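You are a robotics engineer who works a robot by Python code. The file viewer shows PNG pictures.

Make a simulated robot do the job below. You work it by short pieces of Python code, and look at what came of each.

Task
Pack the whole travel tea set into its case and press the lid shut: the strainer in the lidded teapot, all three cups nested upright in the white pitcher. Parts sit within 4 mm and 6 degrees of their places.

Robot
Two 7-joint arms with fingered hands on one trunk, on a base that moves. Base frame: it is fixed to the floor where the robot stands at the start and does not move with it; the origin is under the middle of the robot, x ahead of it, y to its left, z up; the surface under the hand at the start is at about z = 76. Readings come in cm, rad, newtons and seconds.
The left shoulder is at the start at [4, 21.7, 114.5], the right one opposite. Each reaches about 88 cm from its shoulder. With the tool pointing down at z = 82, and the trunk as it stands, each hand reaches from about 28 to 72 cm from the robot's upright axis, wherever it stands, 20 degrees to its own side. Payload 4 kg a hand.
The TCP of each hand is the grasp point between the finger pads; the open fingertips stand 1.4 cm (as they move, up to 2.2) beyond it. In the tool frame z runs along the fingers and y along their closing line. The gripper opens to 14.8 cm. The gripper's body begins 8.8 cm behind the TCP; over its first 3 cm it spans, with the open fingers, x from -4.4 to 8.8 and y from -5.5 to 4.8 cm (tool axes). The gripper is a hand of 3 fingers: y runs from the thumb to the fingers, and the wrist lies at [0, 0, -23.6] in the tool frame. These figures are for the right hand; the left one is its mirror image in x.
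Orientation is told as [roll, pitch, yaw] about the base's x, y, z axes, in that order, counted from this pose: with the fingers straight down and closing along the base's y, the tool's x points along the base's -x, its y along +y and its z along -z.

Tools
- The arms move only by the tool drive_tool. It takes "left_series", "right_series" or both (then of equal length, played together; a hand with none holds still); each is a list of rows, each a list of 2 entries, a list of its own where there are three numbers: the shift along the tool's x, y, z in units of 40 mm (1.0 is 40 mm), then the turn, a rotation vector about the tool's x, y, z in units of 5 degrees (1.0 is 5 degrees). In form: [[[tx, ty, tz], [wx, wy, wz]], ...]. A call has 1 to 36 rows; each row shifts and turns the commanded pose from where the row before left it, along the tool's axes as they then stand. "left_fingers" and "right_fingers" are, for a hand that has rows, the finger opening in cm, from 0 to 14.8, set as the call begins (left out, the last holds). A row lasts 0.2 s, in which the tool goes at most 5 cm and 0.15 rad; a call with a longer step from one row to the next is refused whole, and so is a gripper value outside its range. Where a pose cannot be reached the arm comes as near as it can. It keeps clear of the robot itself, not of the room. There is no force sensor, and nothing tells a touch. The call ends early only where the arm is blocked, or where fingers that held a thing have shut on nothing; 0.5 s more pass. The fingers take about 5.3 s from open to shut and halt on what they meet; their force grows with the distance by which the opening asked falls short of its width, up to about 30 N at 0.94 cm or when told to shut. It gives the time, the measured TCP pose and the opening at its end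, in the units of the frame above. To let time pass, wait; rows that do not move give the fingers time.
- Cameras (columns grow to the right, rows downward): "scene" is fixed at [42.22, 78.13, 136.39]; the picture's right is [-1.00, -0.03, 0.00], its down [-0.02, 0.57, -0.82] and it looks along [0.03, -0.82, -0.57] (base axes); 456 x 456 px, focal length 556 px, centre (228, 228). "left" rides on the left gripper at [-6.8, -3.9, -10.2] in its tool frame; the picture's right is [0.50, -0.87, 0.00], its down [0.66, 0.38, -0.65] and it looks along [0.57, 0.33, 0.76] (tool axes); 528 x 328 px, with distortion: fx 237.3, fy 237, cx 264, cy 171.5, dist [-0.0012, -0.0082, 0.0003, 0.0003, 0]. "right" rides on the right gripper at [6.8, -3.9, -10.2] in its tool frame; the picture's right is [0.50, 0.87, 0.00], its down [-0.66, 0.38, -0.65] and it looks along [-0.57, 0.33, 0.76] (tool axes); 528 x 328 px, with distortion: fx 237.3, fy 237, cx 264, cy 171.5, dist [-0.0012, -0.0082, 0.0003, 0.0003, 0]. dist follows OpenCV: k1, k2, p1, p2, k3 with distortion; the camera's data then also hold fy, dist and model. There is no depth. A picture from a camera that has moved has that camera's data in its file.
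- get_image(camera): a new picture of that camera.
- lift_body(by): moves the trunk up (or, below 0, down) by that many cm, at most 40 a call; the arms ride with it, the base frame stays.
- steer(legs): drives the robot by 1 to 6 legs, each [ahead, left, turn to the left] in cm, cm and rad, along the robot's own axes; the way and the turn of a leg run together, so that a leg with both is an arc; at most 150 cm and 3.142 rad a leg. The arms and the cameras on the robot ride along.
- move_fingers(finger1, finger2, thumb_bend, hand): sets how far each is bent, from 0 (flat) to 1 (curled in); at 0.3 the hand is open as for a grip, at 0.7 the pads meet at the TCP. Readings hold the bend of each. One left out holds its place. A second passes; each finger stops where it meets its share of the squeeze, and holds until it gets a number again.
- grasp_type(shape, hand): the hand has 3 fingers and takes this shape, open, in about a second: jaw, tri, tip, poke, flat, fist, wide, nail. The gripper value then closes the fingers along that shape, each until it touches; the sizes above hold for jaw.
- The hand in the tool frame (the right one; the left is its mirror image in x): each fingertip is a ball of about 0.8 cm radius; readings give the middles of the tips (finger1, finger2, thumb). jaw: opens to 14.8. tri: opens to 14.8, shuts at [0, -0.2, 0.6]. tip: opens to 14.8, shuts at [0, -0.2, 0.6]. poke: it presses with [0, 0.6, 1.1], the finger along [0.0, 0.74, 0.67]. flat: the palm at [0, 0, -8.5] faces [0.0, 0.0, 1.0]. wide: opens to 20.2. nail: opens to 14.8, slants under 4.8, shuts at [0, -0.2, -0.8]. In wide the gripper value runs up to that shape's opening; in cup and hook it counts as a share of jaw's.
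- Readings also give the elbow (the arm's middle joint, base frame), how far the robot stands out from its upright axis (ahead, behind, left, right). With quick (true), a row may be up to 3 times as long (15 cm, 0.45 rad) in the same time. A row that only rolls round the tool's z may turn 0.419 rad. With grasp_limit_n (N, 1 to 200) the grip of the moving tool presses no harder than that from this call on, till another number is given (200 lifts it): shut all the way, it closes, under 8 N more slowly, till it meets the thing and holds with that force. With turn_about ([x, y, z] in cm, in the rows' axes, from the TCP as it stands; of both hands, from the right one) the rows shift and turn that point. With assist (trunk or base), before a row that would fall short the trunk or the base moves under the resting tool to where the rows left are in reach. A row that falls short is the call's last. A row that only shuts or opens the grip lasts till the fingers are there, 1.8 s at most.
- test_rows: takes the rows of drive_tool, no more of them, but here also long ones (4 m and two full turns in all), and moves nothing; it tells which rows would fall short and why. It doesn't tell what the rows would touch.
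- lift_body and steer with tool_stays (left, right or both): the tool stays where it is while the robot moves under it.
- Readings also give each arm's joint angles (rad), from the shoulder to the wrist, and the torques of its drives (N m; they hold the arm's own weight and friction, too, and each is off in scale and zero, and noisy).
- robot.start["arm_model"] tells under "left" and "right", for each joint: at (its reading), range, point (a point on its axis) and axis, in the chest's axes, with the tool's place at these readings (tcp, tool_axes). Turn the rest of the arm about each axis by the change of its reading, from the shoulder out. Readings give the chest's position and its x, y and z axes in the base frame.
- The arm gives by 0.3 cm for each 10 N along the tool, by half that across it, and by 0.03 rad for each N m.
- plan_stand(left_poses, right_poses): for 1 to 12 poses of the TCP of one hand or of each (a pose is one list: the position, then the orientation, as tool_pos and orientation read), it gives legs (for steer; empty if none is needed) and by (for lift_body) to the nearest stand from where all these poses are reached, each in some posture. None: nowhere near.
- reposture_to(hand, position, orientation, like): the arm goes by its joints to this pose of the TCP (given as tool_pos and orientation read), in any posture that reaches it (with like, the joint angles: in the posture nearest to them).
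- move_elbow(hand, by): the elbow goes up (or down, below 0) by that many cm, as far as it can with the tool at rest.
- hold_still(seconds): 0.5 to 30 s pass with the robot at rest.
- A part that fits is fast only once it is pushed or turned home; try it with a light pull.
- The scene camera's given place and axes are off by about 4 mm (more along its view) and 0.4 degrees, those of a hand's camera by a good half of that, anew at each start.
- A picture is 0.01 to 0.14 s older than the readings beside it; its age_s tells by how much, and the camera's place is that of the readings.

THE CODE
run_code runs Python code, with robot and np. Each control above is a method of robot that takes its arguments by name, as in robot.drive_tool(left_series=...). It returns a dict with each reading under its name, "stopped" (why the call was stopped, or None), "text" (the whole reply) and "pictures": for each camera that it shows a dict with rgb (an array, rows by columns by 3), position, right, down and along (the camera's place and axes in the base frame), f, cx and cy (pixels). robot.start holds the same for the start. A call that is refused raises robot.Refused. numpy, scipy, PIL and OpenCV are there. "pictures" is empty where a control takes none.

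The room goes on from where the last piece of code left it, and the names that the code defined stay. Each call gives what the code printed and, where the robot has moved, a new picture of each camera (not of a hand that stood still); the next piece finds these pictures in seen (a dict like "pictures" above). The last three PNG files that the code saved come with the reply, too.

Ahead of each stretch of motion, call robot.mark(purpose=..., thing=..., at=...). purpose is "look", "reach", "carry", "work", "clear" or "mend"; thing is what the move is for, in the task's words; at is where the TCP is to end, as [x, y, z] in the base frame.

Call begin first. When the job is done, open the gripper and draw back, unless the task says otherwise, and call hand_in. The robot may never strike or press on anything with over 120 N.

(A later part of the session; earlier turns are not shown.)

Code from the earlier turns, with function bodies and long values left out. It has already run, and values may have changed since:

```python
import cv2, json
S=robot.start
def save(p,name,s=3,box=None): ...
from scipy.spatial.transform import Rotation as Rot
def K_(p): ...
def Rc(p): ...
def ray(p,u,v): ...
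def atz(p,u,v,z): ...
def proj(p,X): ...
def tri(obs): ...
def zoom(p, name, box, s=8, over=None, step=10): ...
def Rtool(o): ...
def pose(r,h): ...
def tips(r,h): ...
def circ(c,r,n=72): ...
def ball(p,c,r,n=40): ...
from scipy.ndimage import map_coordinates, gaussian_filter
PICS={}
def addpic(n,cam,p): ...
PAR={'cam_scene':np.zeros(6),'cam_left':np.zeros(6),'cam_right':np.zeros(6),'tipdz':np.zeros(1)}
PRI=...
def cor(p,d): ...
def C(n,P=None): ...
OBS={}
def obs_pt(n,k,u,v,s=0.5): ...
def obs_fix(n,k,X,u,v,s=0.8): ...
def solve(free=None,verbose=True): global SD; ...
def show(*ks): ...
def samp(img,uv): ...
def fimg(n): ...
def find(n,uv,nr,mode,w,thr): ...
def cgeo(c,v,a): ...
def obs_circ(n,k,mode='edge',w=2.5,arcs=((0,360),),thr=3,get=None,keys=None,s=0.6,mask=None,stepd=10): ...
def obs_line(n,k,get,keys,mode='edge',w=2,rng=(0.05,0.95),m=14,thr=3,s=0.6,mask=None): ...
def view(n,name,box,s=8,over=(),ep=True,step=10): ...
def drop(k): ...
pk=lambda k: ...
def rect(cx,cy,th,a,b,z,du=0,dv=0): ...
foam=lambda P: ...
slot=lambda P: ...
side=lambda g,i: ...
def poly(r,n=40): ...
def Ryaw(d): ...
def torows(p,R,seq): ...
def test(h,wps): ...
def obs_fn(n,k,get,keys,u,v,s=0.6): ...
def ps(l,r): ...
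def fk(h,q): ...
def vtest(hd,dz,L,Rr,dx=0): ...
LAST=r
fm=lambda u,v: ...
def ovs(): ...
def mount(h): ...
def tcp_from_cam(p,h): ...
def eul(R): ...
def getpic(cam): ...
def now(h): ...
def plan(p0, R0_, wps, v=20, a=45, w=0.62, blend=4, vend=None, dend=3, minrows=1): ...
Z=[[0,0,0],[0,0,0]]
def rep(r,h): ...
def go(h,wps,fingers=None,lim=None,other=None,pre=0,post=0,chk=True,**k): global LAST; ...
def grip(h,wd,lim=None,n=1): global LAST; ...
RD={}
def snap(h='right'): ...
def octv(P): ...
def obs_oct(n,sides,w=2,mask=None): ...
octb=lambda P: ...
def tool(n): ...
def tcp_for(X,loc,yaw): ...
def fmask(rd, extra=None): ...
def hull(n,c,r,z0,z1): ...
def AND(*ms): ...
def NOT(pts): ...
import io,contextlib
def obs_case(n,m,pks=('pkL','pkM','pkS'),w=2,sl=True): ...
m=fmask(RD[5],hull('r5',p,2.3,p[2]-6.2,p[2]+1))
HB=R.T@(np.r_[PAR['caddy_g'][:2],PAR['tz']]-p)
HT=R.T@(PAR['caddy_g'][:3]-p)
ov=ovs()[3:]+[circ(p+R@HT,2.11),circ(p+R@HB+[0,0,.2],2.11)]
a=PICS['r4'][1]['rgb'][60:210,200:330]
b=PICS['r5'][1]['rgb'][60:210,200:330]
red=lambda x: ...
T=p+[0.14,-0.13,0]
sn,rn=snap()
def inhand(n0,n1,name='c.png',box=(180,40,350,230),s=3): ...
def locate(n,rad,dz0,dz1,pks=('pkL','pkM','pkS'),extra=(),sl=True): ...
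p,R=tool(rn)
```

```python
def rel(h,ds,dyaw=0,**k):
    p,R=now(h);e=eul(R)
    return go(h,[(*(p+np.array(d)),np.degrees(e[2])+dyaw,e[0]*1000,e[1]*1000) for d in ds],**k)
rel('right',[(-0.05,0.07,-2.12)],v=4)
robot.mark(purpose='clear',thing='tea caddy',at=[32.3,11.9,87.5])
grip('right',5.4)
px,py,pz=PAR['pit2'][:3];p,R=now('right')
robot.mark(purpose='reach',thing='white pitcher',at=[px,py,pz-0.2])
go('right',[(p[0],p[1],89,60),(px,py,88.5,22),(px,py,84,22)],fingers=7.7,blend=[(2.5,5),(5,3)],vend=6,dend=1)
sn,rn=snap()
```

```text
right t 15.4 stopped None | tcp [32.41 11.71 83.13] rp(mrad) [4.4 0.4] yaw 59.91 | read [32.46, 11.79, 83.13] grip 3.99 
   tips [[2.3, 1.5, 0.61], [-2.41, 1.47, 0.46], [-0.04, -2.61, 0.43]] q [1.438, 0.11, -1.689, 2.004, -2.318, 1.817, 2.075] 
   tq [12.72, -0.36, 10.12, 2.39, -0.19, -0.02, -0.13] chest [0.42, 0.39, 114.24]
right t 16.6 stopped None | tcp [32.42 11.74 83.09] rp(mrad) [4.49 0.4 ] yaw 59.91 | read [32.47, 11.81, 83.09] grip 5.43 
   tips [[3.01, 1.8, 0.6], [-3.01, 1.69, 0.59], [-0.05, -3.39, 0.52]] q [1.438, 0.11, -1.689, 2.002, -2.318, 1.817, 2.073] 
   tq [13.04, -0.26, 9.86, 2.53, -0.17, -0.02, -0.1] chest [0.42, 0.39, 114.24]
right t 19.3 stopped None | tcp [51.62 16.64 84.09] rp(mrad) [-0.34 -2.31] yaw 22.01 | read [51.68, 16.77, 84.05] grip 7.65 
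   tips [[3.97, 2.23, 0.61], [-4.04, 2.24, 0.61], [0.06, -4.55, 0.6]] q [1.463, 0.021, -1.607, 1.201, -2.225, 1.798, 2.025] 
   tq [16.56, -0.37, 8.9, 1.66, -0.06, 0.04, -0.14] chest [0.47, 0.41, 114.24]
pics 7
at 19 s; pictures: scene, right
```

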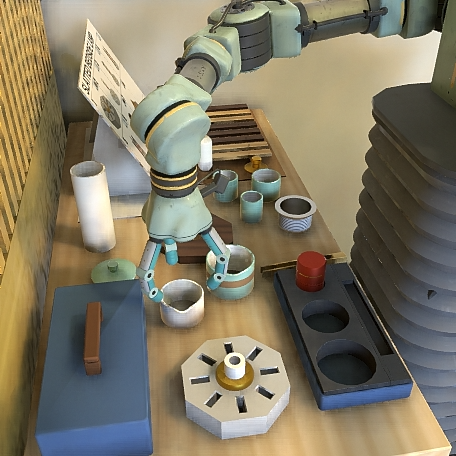

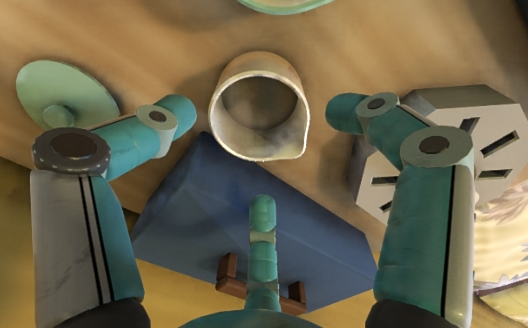

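```python
m=fmask(RD[7])
PAR['lid']=np.array([61.2,29.0,np.radians(10.5),6.1,12.3,82.6])
lidt=lambda P:rect(*P['lid']);lidb=lambda P:rect(*P['lid'][:5],P['tz'][0])
for w in(3,1.8):
    obs_circ('r7','pit2','ridge',w,arcs=((140,410),));obs_circ('r7','plid','edge',w,mask=m);obs_circ('r7','pot','green',w)
    obs_oct('r7',(0,1,2),w,mask=m)
    for n in('r2','r7','r3','r1'):
        mm=fmask(RD.get(int(n[1:]),S))
        obs_line(n,'lidb3',side(lidb,3),['lid','tz'],w=w*1.3,mask=mm,rng=(.25,.7) if n!='r2' else (.3,.95))
        obs_line(n,'lidb0',side(lidb,0),['lid','tz'],w=w*1.3,mask=mm,m=8,rng=(.1,.9))
        obs_line(n,'lidt1',side(lidt,1),['lid'],w=w*1.3,mask=mm)
        obs_line(n,'lidt2',side(lidt,2),['lid'],w=w*1.3,mask=mm,m=8,rng=(.1,.9))
    obs_line('s7','lidt0',side(lidt,0),['lid'],w=w,m=8,rng=(.1,.9));obs_line('s7','lidt1',side(lidt,1),['lid'],w=w)
    solve()
show('cam_scene','cam_right','pic_r7','pit2','lid','pot','plid','pkM','pkL','foamz','tz')
c=PAR['pit2'];bk=atz(C('r7'),303,156,c[2])-c[:3];print('beak',np.degrees(np.arctan2(bk[1],bk[0])),np.hypot(*bk[:2]))
th=PAR['lid'][2];e1=np.array([np.cos(th),np.sin(th)]);print('wall dist',(PAR['lid'][:2]-c[:2])@e1-PAR['lid'][3])
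ov=[circ(c,c[3]),poly(lidt(PAR)),poly(lidb(PAR))]+[np.array([c[:3]+r*np.array([np.cos(a),np.sin(a),0]) for r in np.arange(2.5,4,.1)]) for a in np.radians([52,172,292])]
view('r7','a.png',(120,30,400,328),4,ov,step=20)
view('s7','b.png',(270,235,360,310),11,[circ(np.r_[PAR['pkS'][:2],83.9],2.11)])
```

```text
few r7 oct1
few r3 lidt2
poor: {('s0', 'tip1'): 1.9, ('l0', 'slot0'): 1.8, ('r7', 'plid'): 1.5, ('r7', 'pot'): 1.4, ('r2', 'lidb0'): 4.1, ('r2', 'lidt1'): 2.6, ('r3', 'lidt1'): 2.9}
few r7 oct1
few r3 lidt2
poor: {('s0', 'tip1'): 1.9, ('l0', 'slot0'): 1.9, ('r7', 'pot'): 1.4}
cam_scene [-0.04  0.21  0.47  0.35  0.32  0.17] +- [0.11 0.11 0.12 0.07 0.08 0.08]
cam_right [ 0.16 -0.02  0.05 -0.06  0.23 -0.36] +- [0.04 0.05 0.04 0.07 0.07 0.08]
pic_r7 [ 0.04 -0.02 -0.    0.07 -0.1   0.01] +- [0.02 0.03 0.02 0.06 0.05 0.05]
pit2 [51.62 16.55 80.37  3.15] +- [0.05 0.05 0.03 0.01]
lid [61.18 29.09  0.2   6.16 12.36 82.53] +- [0.06 0.07 0.   0.02 0.04 0.04]
pot [44.61  9.49 81.47  3.64] +- [0.04 0.05 0.04 0.01]
plid [64.01  7.74 76.81  3.71] +- [0.06 0.06 0.04 0.01]
pkM [30.62 19.35  3.39] +- [0.04 0.05 0.01]
pkL [28.78 27.78  3.87] +- [0.05 0.06 0.01]
foamz [79.4] +- [0.04]
tz [75.98] +- [0.05]
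beak 99.93157063593671 4.138139444291466
wall dist 5.736112268592316
at 19 s; pictures: a.png, b.png
```

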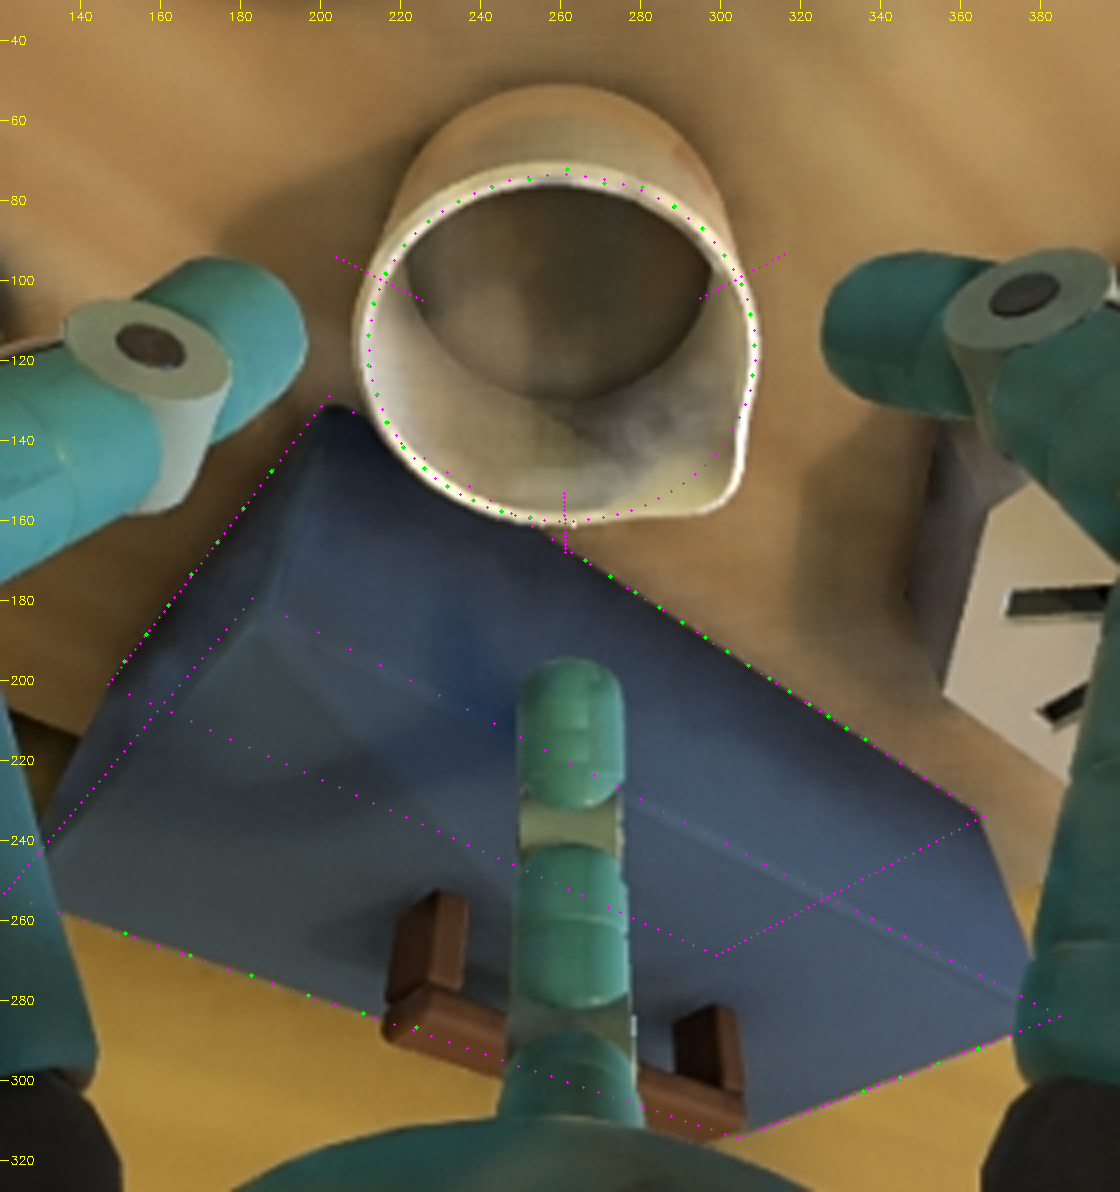

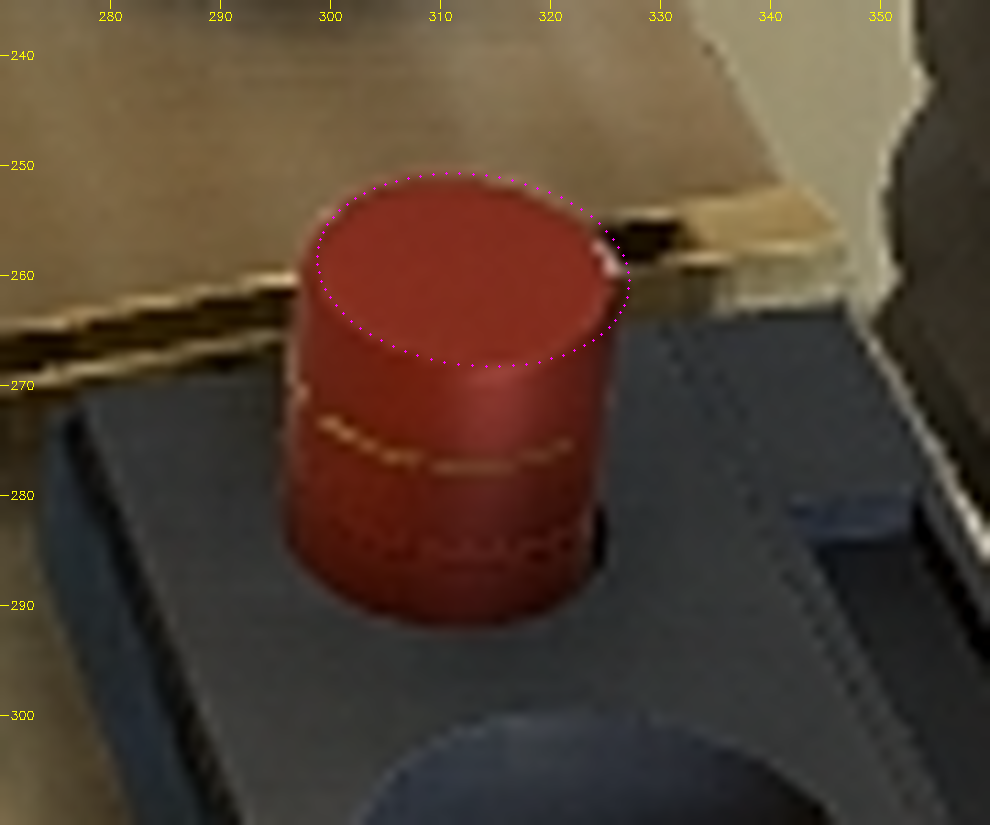

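```python
px,py,pz=PAR['pit2'][:3]
robot.mark(purpose='reach',thing='white pitcher',at=[px,py,pz-0.1])
go('right',[(px,py,83,29),(px,py,pz-0.07,29)],fingers=7.3,v=8,blend=1)
grip('right',0,lim=8)
sn,rn=snap()
def held(n,k,mode,arcs=((0,360),),sarcs=None,static=None):
    global HB,HT,GN
    g=k+'_g';PAR[g]=PAR[k].copy();PRI[g]=(PAR[k].copy(),np.array([.3,.3,.05,.01]));m=fmask(RD[int(n[1:])])
    for w in(4,2):
        obs_circ(n,g,mode,w,arcs=arcs)
        if static: static(n,m,w*.7)
        solve([g,'pic_'+n],False)
    show(k,g,'pic_'+n);p,R=tool(n);GN=n
    HB=R.T@(np.r_[PAR[g][:2],PAR['tz']]-p);HT=R.T@(PAR[g][:3]-p);print('in hand',HB,HT)
    view(n,'a.png',(150,30,380,250),4,[circ(PAR[g],PAR[g][3])],step=20);OBS.pop((n,g))
def st(n,m,w): obs_circ(n,'plid','edge',w,mask=m);obs_circ(n,'pot','green',w,arcs=((-30,60),));obs_oct(n,(0,1,2),w,mask=m)
held(rn,'pit2','ridge',((140,410),),static=st)
```

```text
right t 20.7 stopped None | tcp [51.48 16.64 80.18] rp(mrad) [-1.76 -1.31] yaw 28.72 | read [51.62, 16.66, 80.25] grip 7.3 
   tips [[3.74, 2.31, 0.59], [-3.81, 2.16, 0.66], [0.0, -4.5, 0.59]] q [1.405, 0.009, -1.641, 1.161, -2.229, 1.728, 1.918] 
   tq [15.63, 0.23, 8.91, 2.55, -0.31, -0.1, -0.03] chest [0.46, 0.42, 114.24]
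right t 21.9 stopped None | tcp [51.49 16.62 80.17] rp(mrad) [-1.8  -1.08] yaw 28.68 | read [51.63, 16.63, 80.23] grip 6.15 
   tips [[3.27, 1.9, 0.55], [-3.4, 1.99, 0.63], [-0.05, -3.96, 0.6]] q [1.405, 0.01, -1.641, 1.161, -2.231, 1.728, 1.918] 
   tq [16.08, -0.48, 9.54, 2.33, -0.17, -0.03, -0.09] chest [0.47, 0.42, 114.24]
pics 8
few r8 pot
few r8 oct1
few r8 pot
few r8 oct1
pit2 [51.62 16.55 80.37  3.15] +- [0. 0. 0. 0.]
pit2_g [51.56 16.71 80.37  3.14] +- [0.03 0.03 0.03 0.01]
pic_r8 [-0.01  0.04 -0.04  0.1  -0.01  0.04] +- [0.03 0.02 0.02 0.07 0.06 0.05]
in hand [-0.07  0.04  4.26] [-0.08  0.03 -0.13]
at 22 s; pictures: scene, right, a.png
```

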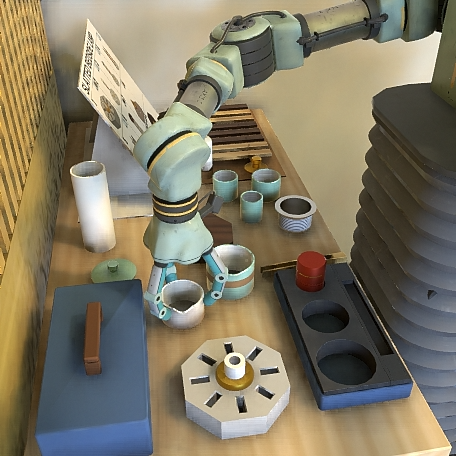

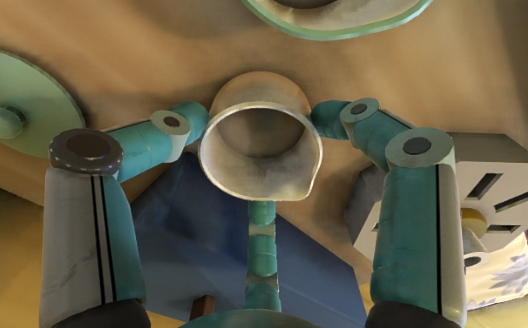

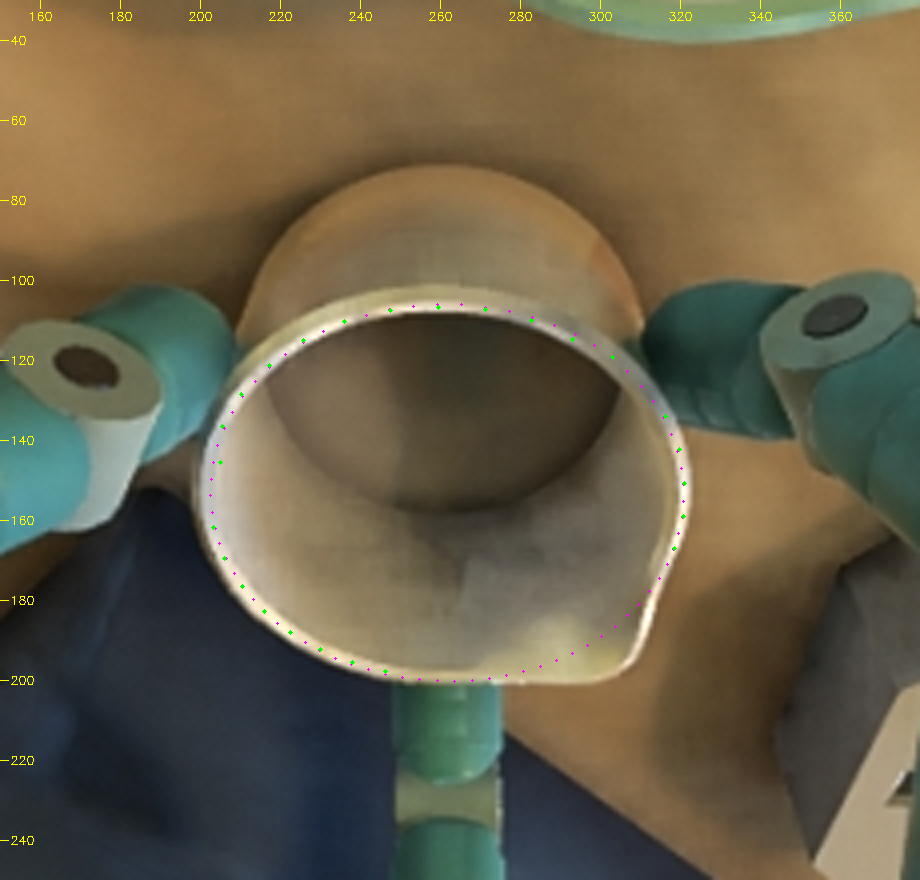

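```python
p,R=now('right');T=tcp_for(np.r_[PAR['pkM'][:2],PAR['foamz']+0.6],HB,72);print(T)
robot.mark(purpose='carry',thing='white pitcher',at=[T[0],T[1],81.0])
go('right',[(p[0],p[1],87.3,29),(T[0],T[1],87.3,72),(*T,72)],blend=[(3,5),(5,2)],vend=5,dend=1)
sn,rn=snap()
caddyH=((32.25,11.95),2.3,79.3,84)
m=locate(rn,3.6,-4,0.3,extra=[caddyH])
p,R=tool(rn);print('bottom',p+R@HB,'pocket',PAR['pkM']);inhand(GN,rn)
ov=ovs()[8:]+[circ(p+R@HT,3.15),circ(p+R@HB+[0,0,.5],3.25)]
view(rn,'a.png',(140,0,380,260),4,ov,step=20);view(sn,'b.png',(280,240,380,350),9,ov)
```

```text
[30.63 19.27 84.26]
right t 24.6 stopped None | tcp [30.51 19.11 84.42] rp(mrad) [4.4  4.16] yaw 72.04 | read [30.65, 19.1, 84.28] grip 6.22 
   tips [[3.27, 1.9, 0.55], [-3.4, 1.99, 0.63], [-0.05, -3.96, 0.6]] q [1.473, -0.094, -1.682, 1.796, -2.25, 1.801, 1.862] 
   tq [12.67, 0.23, 10.26, 1.93, -0.28, -0.11, -0.03] chest [0.38, 0.37, 114.46]
pics 9
pic_r9 [ 0.   -0.03  0.   -0.03  0.    0.03] +- [0.02 0.03 0.04 0.07 0.06 0.07]
bottom [30.48 19.15 80.14] pocket [30.62 19.35  3.39]
at 25 s; pictures: scene, right, c.png, a.png, b.png
```

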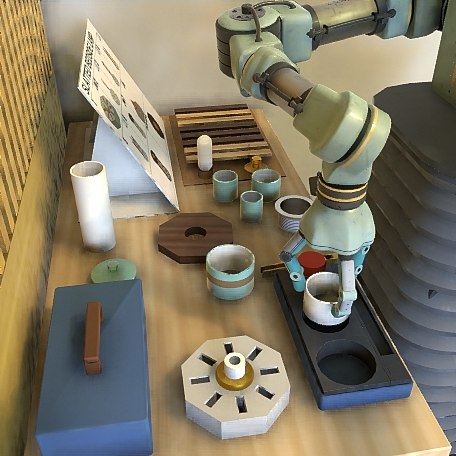

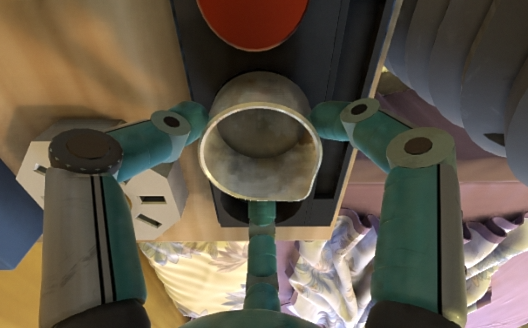

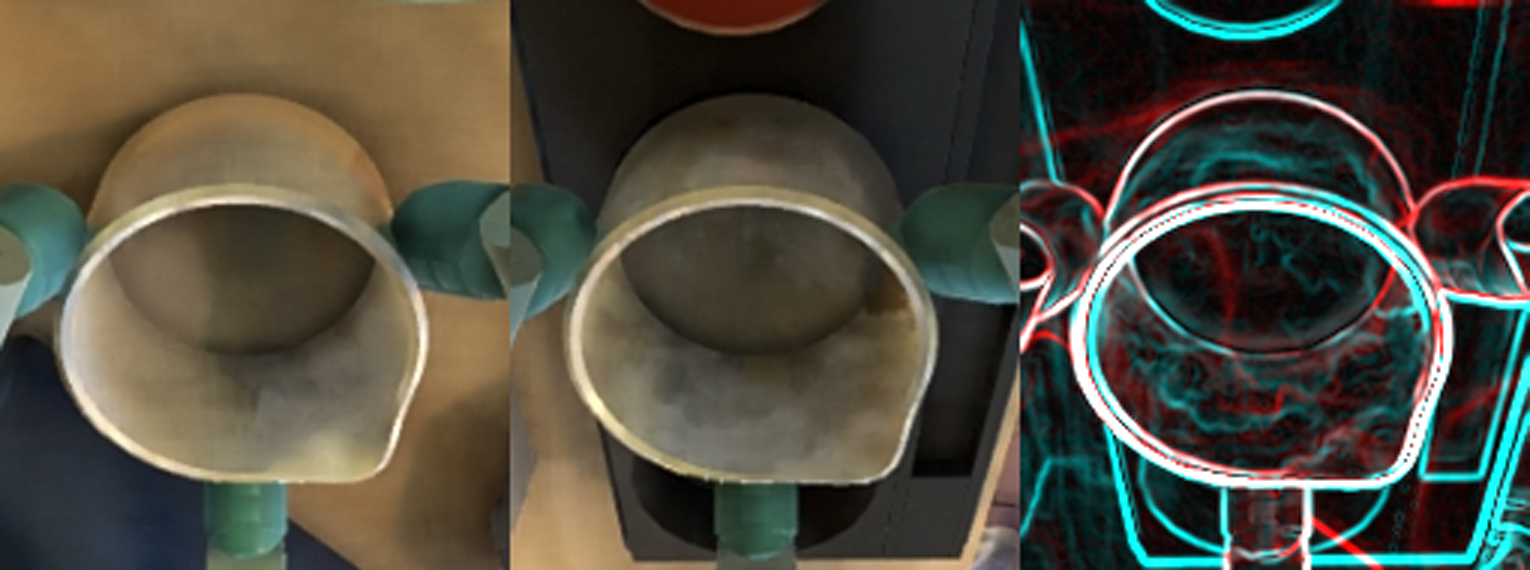

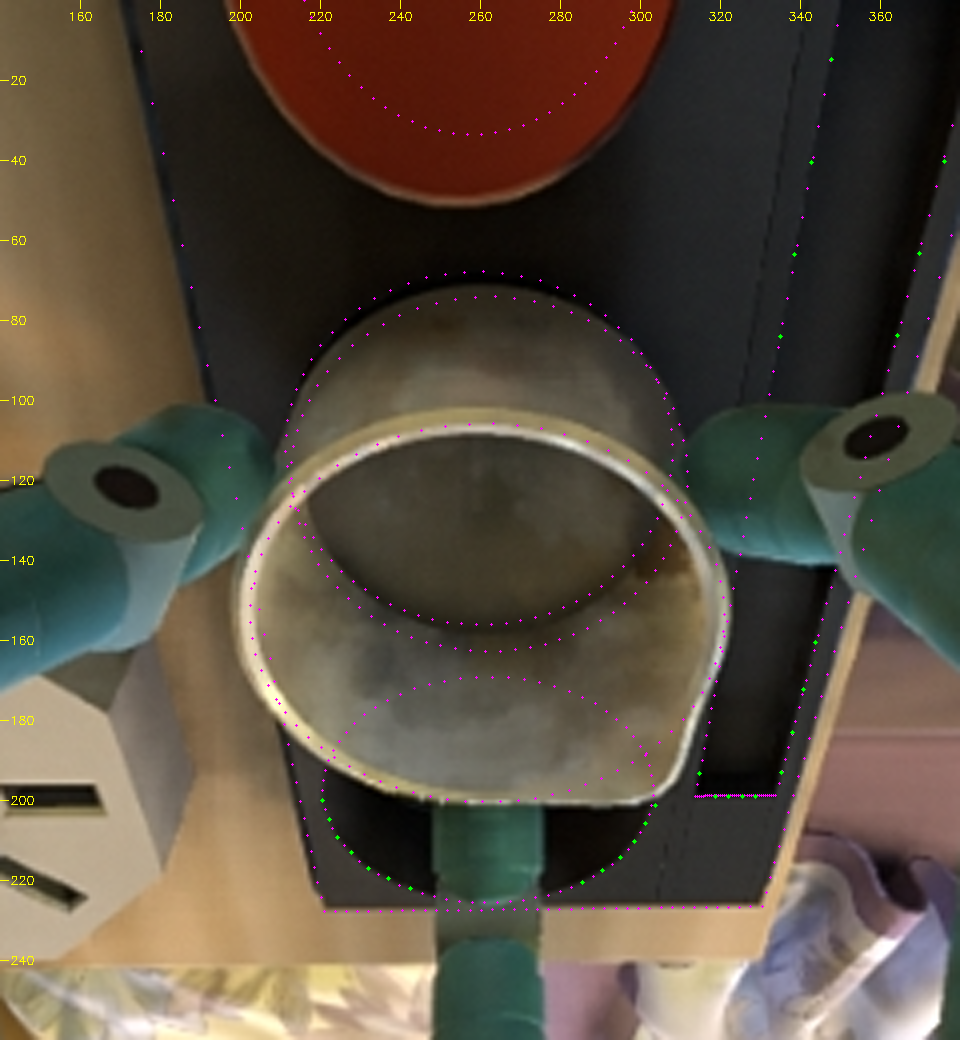

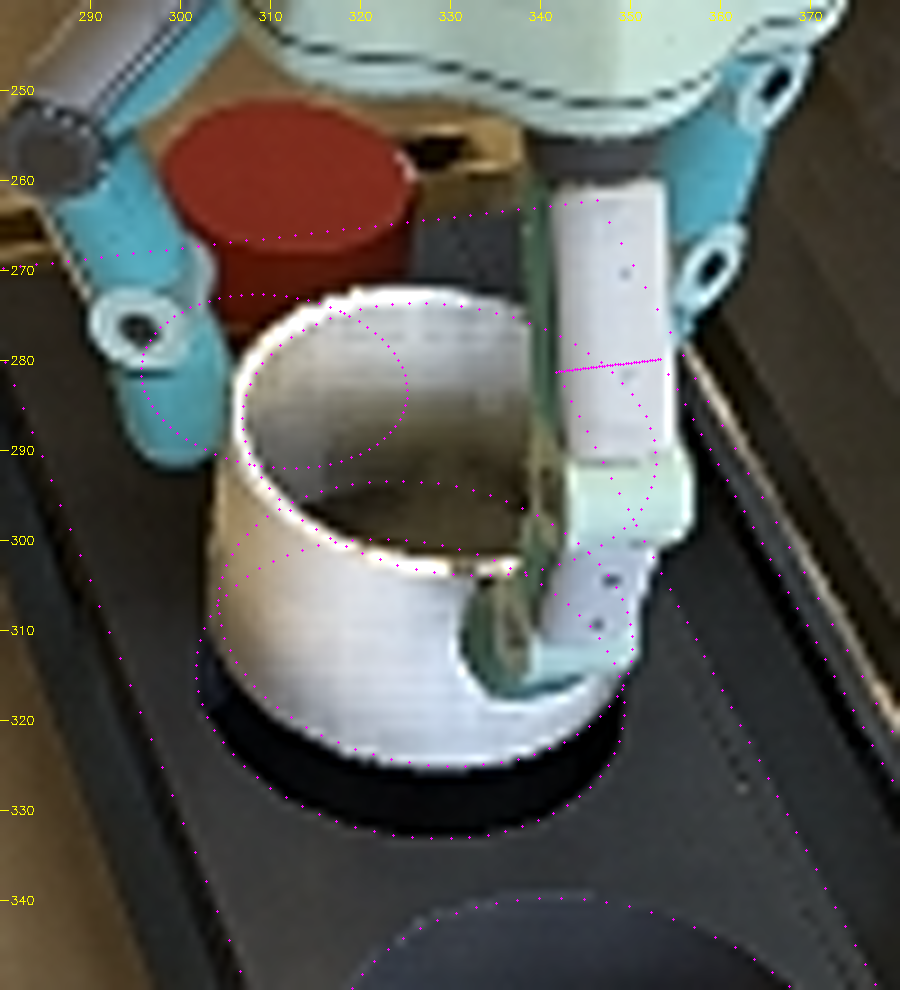

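```python
rel('right',[(0.10,0.27,-0.5),(0.10,0.29,-1.35)],v=2.5,blend=.2)
sn,rn=snap();m=locate(rn,3.6,-4,0.3,extra=[caddyH])
p,R=tool(rn);print('bottom',p+R@HB,'pocket',PAR['pkM']);inhand('r9',rn)
```

```text
right t 25.9 stopped None | tcp [30.77 19.58 83.27] rp(mrad) [-2.04  0.4 ] yaw 72.13 | read [30.82, 19.43, 83.09] grip 6.23 
   tips [[3.35, 2.04, 0.59], [-3.2, 2.02, 0.64], [-0.03, -3.82, 0.51]] q [1.454, -0.105, -1.703, 1.768, -2.267, 1.784, 1.859] 
   tq [13.12, 0.0, 9.11, 1.23, -0.89, -0.1, -0.07] chest [0.14, 0.42, 114.48]
pics 10
pic_r10 [ 0.03 -0.05  0.   -0.09 -0.03  0.02] +- [0.02 0.03 0.03 0.07 0.06 0.07]
bottom [30.73 19.58 78.97] pocket [30.62 19.35  3.39]
at 26 s; pictures: scene, right, c.png
```

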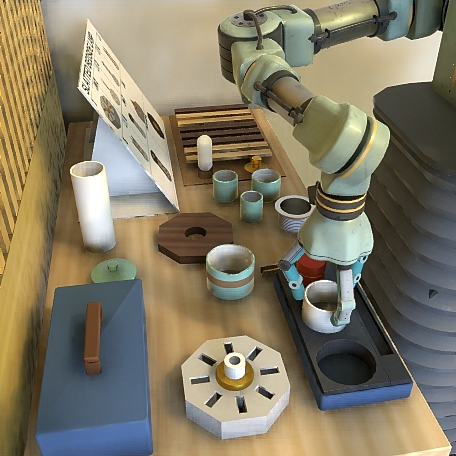

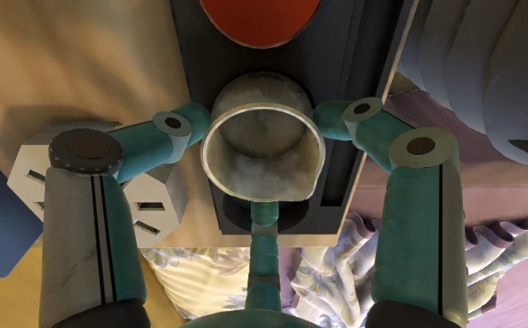

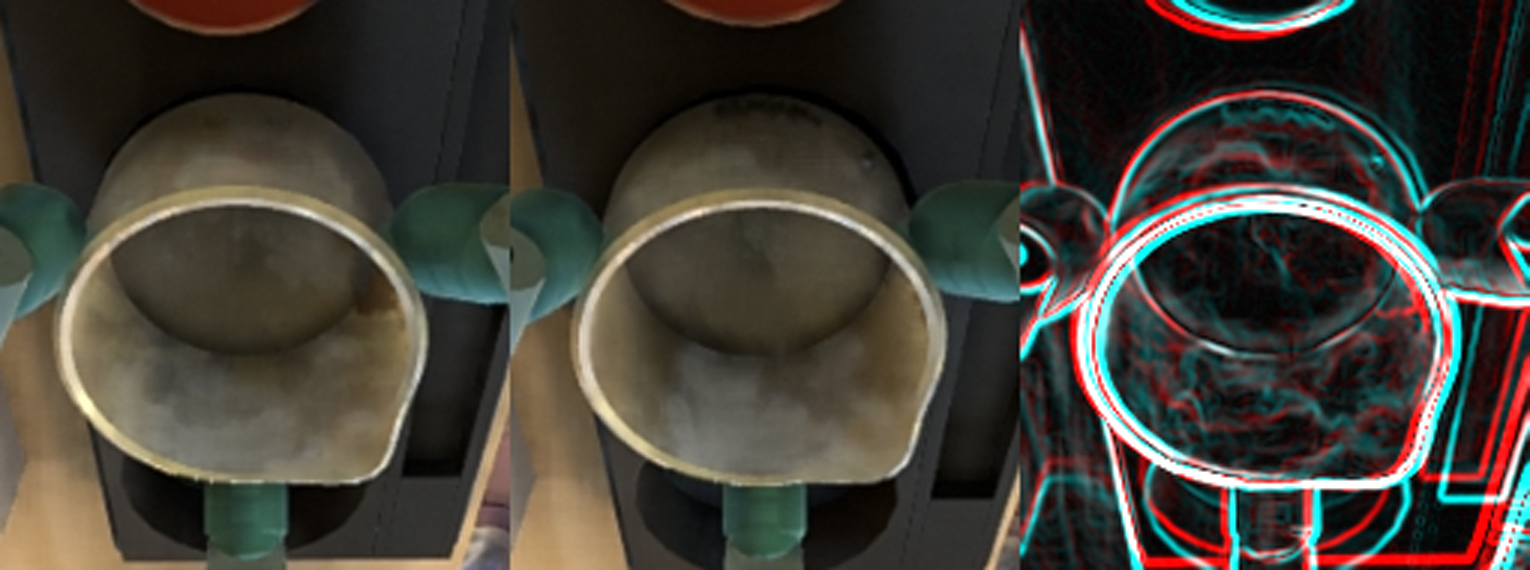

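```python
ov=ovs()[8:]+[circ(p+R@HT,3.15)]
view(rn,'a.png',(170,30,350,240),6,ov,step=20);view(sn,'b.png',(280,240,380,350),9,ov)
print(LAST['text'])
```

```text
clock: 25.9
left_tool_pos: [16.88, 51.9, 104.08]
left_orientation: [-0.002, 0.0, 0.215]
left_grip_width: 14.8
left_shape: jaw
left_bend: [0.3, 0.3, 0.3]
left_fingertips: [[-7.1, 4.09, 0.53], [7.12, 3.96, 0.57], [0.06, -8.3, 0.6]]
left_joint angles: [1.819, 1.621, -1.3, 2.147, -2.412, 2.677, -2.114]
left_joint torques: [2.81, -5.78, 4.67, -1.89, -0.03, -0.1, -0.05]
left_elbow: [-7.46, 58.01, 115.34]
right_tool_pos: [30.82, 19.43, 83.09]
right_orientation: [-0.004, 0.001, 1.259]
right_grip_width: 6.23
right_shape: jaw
right_bend: [0.53, 0.54, 0.53]
right_fingertips: [[3.35, 2.04, 0.59], [-3.2, 2.02, 0.64], [-0.03, -3.82, 0.51]]
right_joint angles: [1.454, -0.105, -1.703, 1.768, -2.267, 1.784, 1.859]
right_joint torques: [13.12, 0.0, 9.11, 1.23, -0.89, -0.1, -0.07]
right_elbow: [42.1, -6.12, 110.17]
right joints allow a turn about the tool's z of: [1.571, -5.061]
trunk travel left (down, up): [-31.6, 19.0]
robot x, y, heading: [-0.4, -0.45, 0.214]
stands out: [46.5, 27.6, 65.2, 27.6]
chest position: [0.14, 0.42, 114.48]
chest axes: [[0.9774, 0.2116, -0.0027], [-0.2116, 0.9774, -0.0026], [0.0021, 0.0031, 1.0]]
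at 26 s; pictures: a.png, b.png
```

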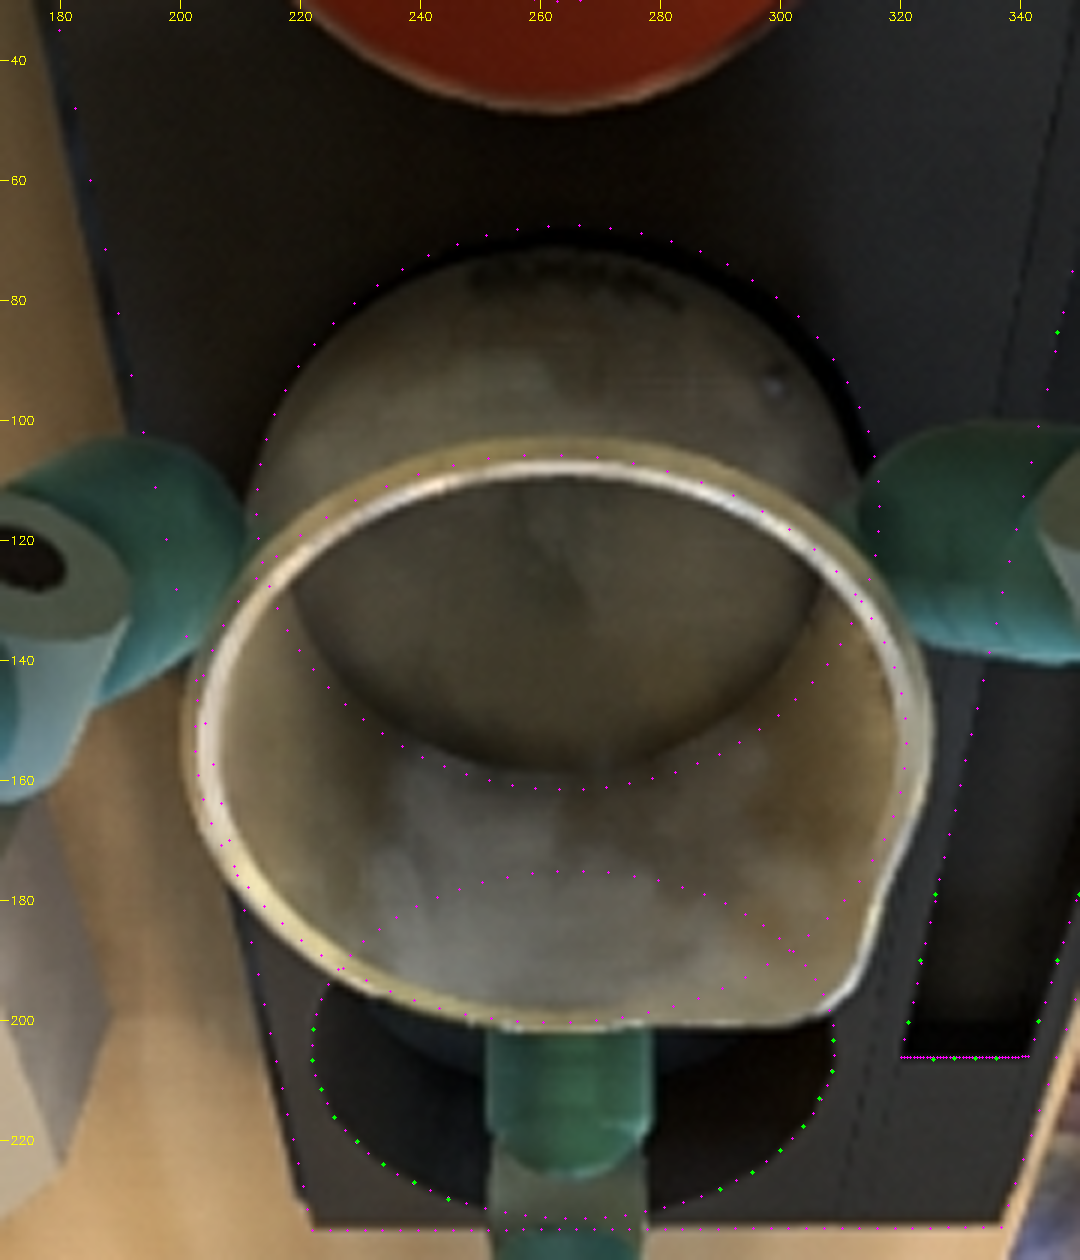

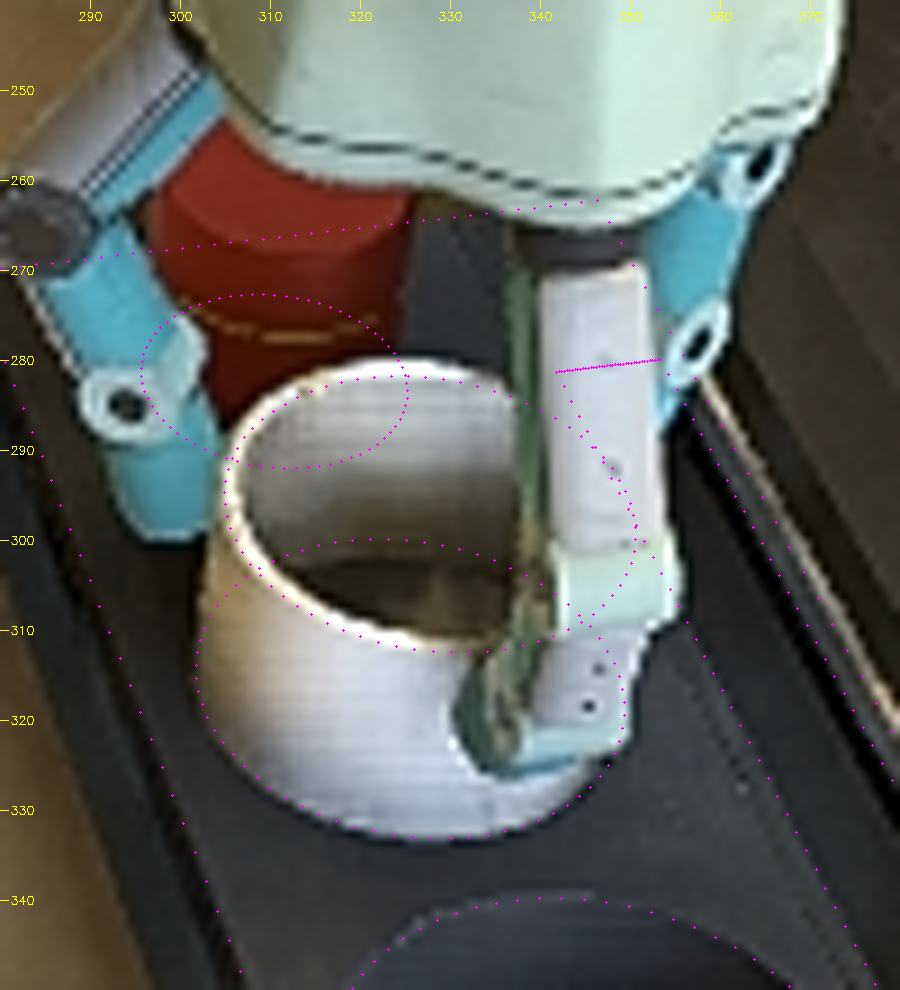

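```python
EFF={'right':(np.array([30.75,19.49,83.0]),Rtool([0,.001,np.radians(72.1)])),'left':now('left')}
def apply(p,R,rows):
    for t,w in rows: p=p+R@np.array(t)*4;R=R@Rot.from_rotvec(np.radians(np.array(w,float)*5)).as_matrix()
    return p,R
def go(h,wps,fingers=None,lim=None,other=None,pre=0,post=0,chk=True,gain=0.35,**k):
    global LAST
    kw={h+'_series':[Z]*pre+plan(*EFF[h],wps,**k)+[Z]*post}
    if fingers is not None: kw[h+'_fingers']=fingers
    if other:
        o='left' if h=='right' else 'right';kw[o+'_series']=[Z]*other[3]+plan(*EFF[o],other[0],**other[2])
        if other[1] is not None: kw[o+'_fingers']=other[1]
        n=max(len(kw['left_series']),len(kw['right_series']))
        for x in('left_series','right_series'): kw[x]+=[Z]*(n-len(kw[x]))
    if chk:
        t=robot.test_rows(**{x:y for x,y in kw.items() if x.endswith('series')})['text']
        if 'every row is in reach' not in t: raise RuntimeError(t)
    if lim: kw['grasp_limit_n']=lim
    LAST=robot.drive_tool(**kw)
    for x in('left','right'):
        if x+'_series' in kw:
            rep(LAST,x);p,R=apply(*EFF[x],kw[x+'_series']);pm,Rm=now(x);g=1 if LAST['stopped'] else gain
            dr=Rot.from_matrix(Rm@R.T).as_rotvec();print('   err',pm-p,dr*1000)
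            EFF[x]=(p+g*(pm-p),Rot.from_rotvec(g*dr).as_matrix()@R)
    if LAST['stopped']: raise RuntimeError(LAST['text'])
    return LAST
def rel(h,ds,dyaw=0,**k):
    p,R=EFF[h];e=eul(R)
    return go(h,[(*(p+np.array(d)),np.degrees(e[2])+dyaw,e[0]*1000,e[1]*1000) for d in ds],**k)
rel('right',[(-0.12,-0.18,0),(-0.12,-0.18,-0.8)],v=2.5,blend=.1)
sn,rn=snap();m=locate(rn,3.6,-3,0.3,extra=[caddyH])
p,R=tool(rn);print('bottom',p+R@HB,'pocket',PAR['pkM']);inhand('r9',rn)
```

```text
right t 27.0 stopped None | tcp [30.59 19.23 82.42] rp(mrad) [-2.16  1.32] yaw 72.09 | read [30.76, 19.19, 82.27] grip 6.25 
   tips [[3.28, 2.07, 0.59], [-3.22, 1.96, 0.62], [-0.03, -3.82, 0.51]] q [1.44, -0.101, -1.716, 1.773, -2.281, 1.775, 1.868] 
   tq [12.47, -0.57, 10.35, 2.5, -0.29, -0.1, -0.04] chest [0.28, 0.35, 114.37]
   err [-0.04 -0.08  0.22] [-0.97 -1.95 -0.22]
pics 11
pic_r11 [-0.05 -0.01  0.02  0.01  0.05  0.04] +- [0.02 0.03 0.03 0.07 0.06 0.07]
bottom [30.64 19.32 78.15] pocket [30.62 19.35  3.39]
at 27 s; pictures: scene, right, c.png
```

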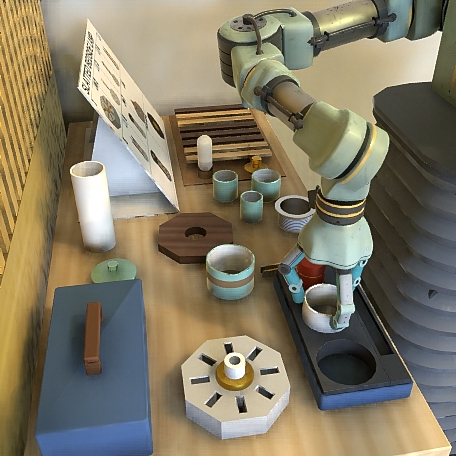

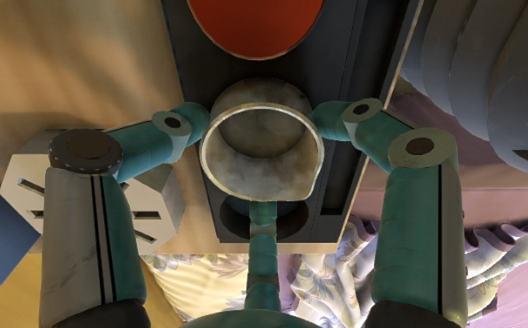

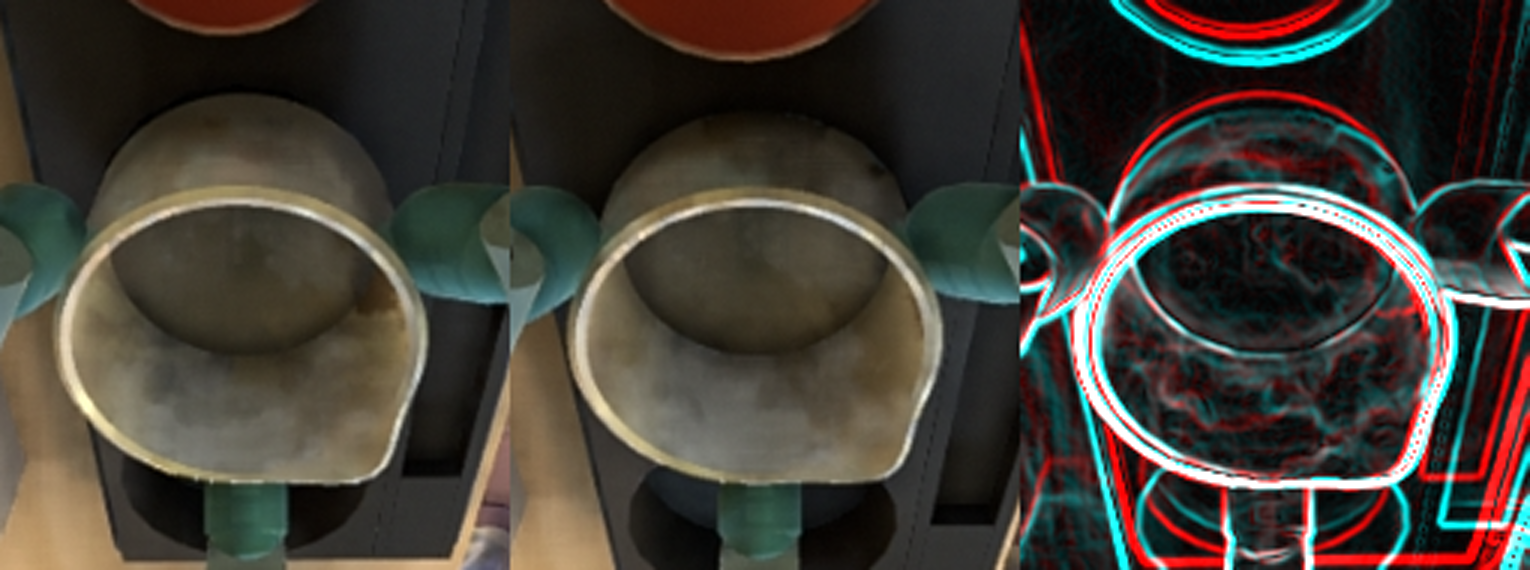

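```python
rel('right',[(0,0.02,-1.38)],v=3)
robot.mark(purpose='clear',thing='white pitcher',at=[30.6,19.3,87])
grip('right',7.3)
PITTCP=now('right')[0]
PAR['cupL']=np.r_[atz(C('s1'),266.6,176.2,80.6),2.72];PRI['cupL']=(PAR['cupL'].copy(),np.array([5,5,1,.5]))
x,y,z=PAR['cupL'][:3];p=EFF['right'][0]
robot.mark(purpose='reach',thing='large cup',at=[x,y,z+0.2])
go('right',[(p[0],p[1],88.5,72),(x,y,87.5,10),(x,y,84,10)],fingers=7.0,blend=[(2.5,5),(6,2.5)],vend=6,dend=1)
sn,rn=snap()
for w in(6,3,2):
    obs_circ(rn,'cupL','green',w);obs_circ(rn,'cupM','green',w*.7,mask=fmask(LAST));obs_circ(rn,'cupS','green',w*.7,mask=fmask(LAST));solve(['cupL','pic_'+rn],False)
solve();show('cam_right','pic_'+rn,'cupL','cupM','cupS','str')
view(rn,'a.png',(0,0,528,328),3,ovs()[:3]+ovs()[7:8],step=50)
```

```text
right t 28.0 stopped None | tcp [30.66 19.34 81.01] rp(mrad) [-0.6   2.14] yaw 72.15 | read [30.63, 19.27, 80.9] grip 6.25 
   tips [[3.28, 2.07, 0.59], [-3.22, 1.96, 0.62], [0.0, -3.88, 0.48]] q [1.414, -0.105, -1.735, 1.761, -2.3, 1.756, 1.871] 
   tq [12.0, -0.83, 9.68, 2.44, -0.33, -0.1, -0.04] chest [0.28, 0.35, 114.38]
   err [0.05 0.04 0.12] [-0.92  0.47  0.94]
right t 29.2 stopped None | tcp [30.71 19.38 81.01] rp(mrad) [0.34 2.47] yaw 72.13 | read [30.68, 19.32, 80.9] grip 7.06 
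   tips [[3.63, 2.07, 0.64], [-3.62, 2.25, 0.58], [-0.04, -4.32, 0.61]] q [1.414, -0.105, -1.735, 1.756, -2.299, 1.754, 1.868] 
   tq [11.86, -1.09, 8.99, 2.97, 0.1, -0.02, -0.09] chest [0.27, 0.34, 114.38]
right t 33.4 stopped None | tcp [ 38.49 -18.35  83.96] rp(mrad) [5.13 0.37] yaw 10.14 | read [38.74, -18.31, 83.84] grip 7.09 
   tips [[3.71, 2.18, 0.52], [-3.62, 2.25, 0.58], [-0.04, -4.32, 0.61]] q [1.328, 1.072, -1.555, 2.372, -2.368, 1.827, 2.337] 
   tq [9.22, 2.45, 8.66, 2.66, -0.09, 0.03, -0.17] chest [0.44, 0.11, 114.27]
   err [ 0.    0.04 -0.04] [4.99 1.26 2.44]
pics 12
poor: {('s0', 'tip1'): 2.1, ('l0', 'slot0'): 1.9, ('r7', 'pot'): 1.4}
cam_right [ 0.16 -0.02  0.04 -0.08  0.23 -0.42] +- [0.04 0.04 0.03 0.06 0.06 0.06]
pic_r12 [-0.01 -0.01  0.05  0.01  0.01 -0.08] +- [0.03 0.03 0.03 0.07 0.07 0.08]
cupL [ 38.42 -18.43  80.56   2.74] +- [0.04 0.04 0.05 0.01]
cupM [ 46.55 -17.83  80.74   2.35] +- [0.04 0.04 0.05 0.01]
cupS [41.29 -9.97 80.97  1.96] +- [0.04 0.04 0.04 0.01]
str [33.26 -8.33 80.21  3.81] +- [0.04 0.06 0.05 0.02]
at 33 s; pictures: scene, right, a.png
```

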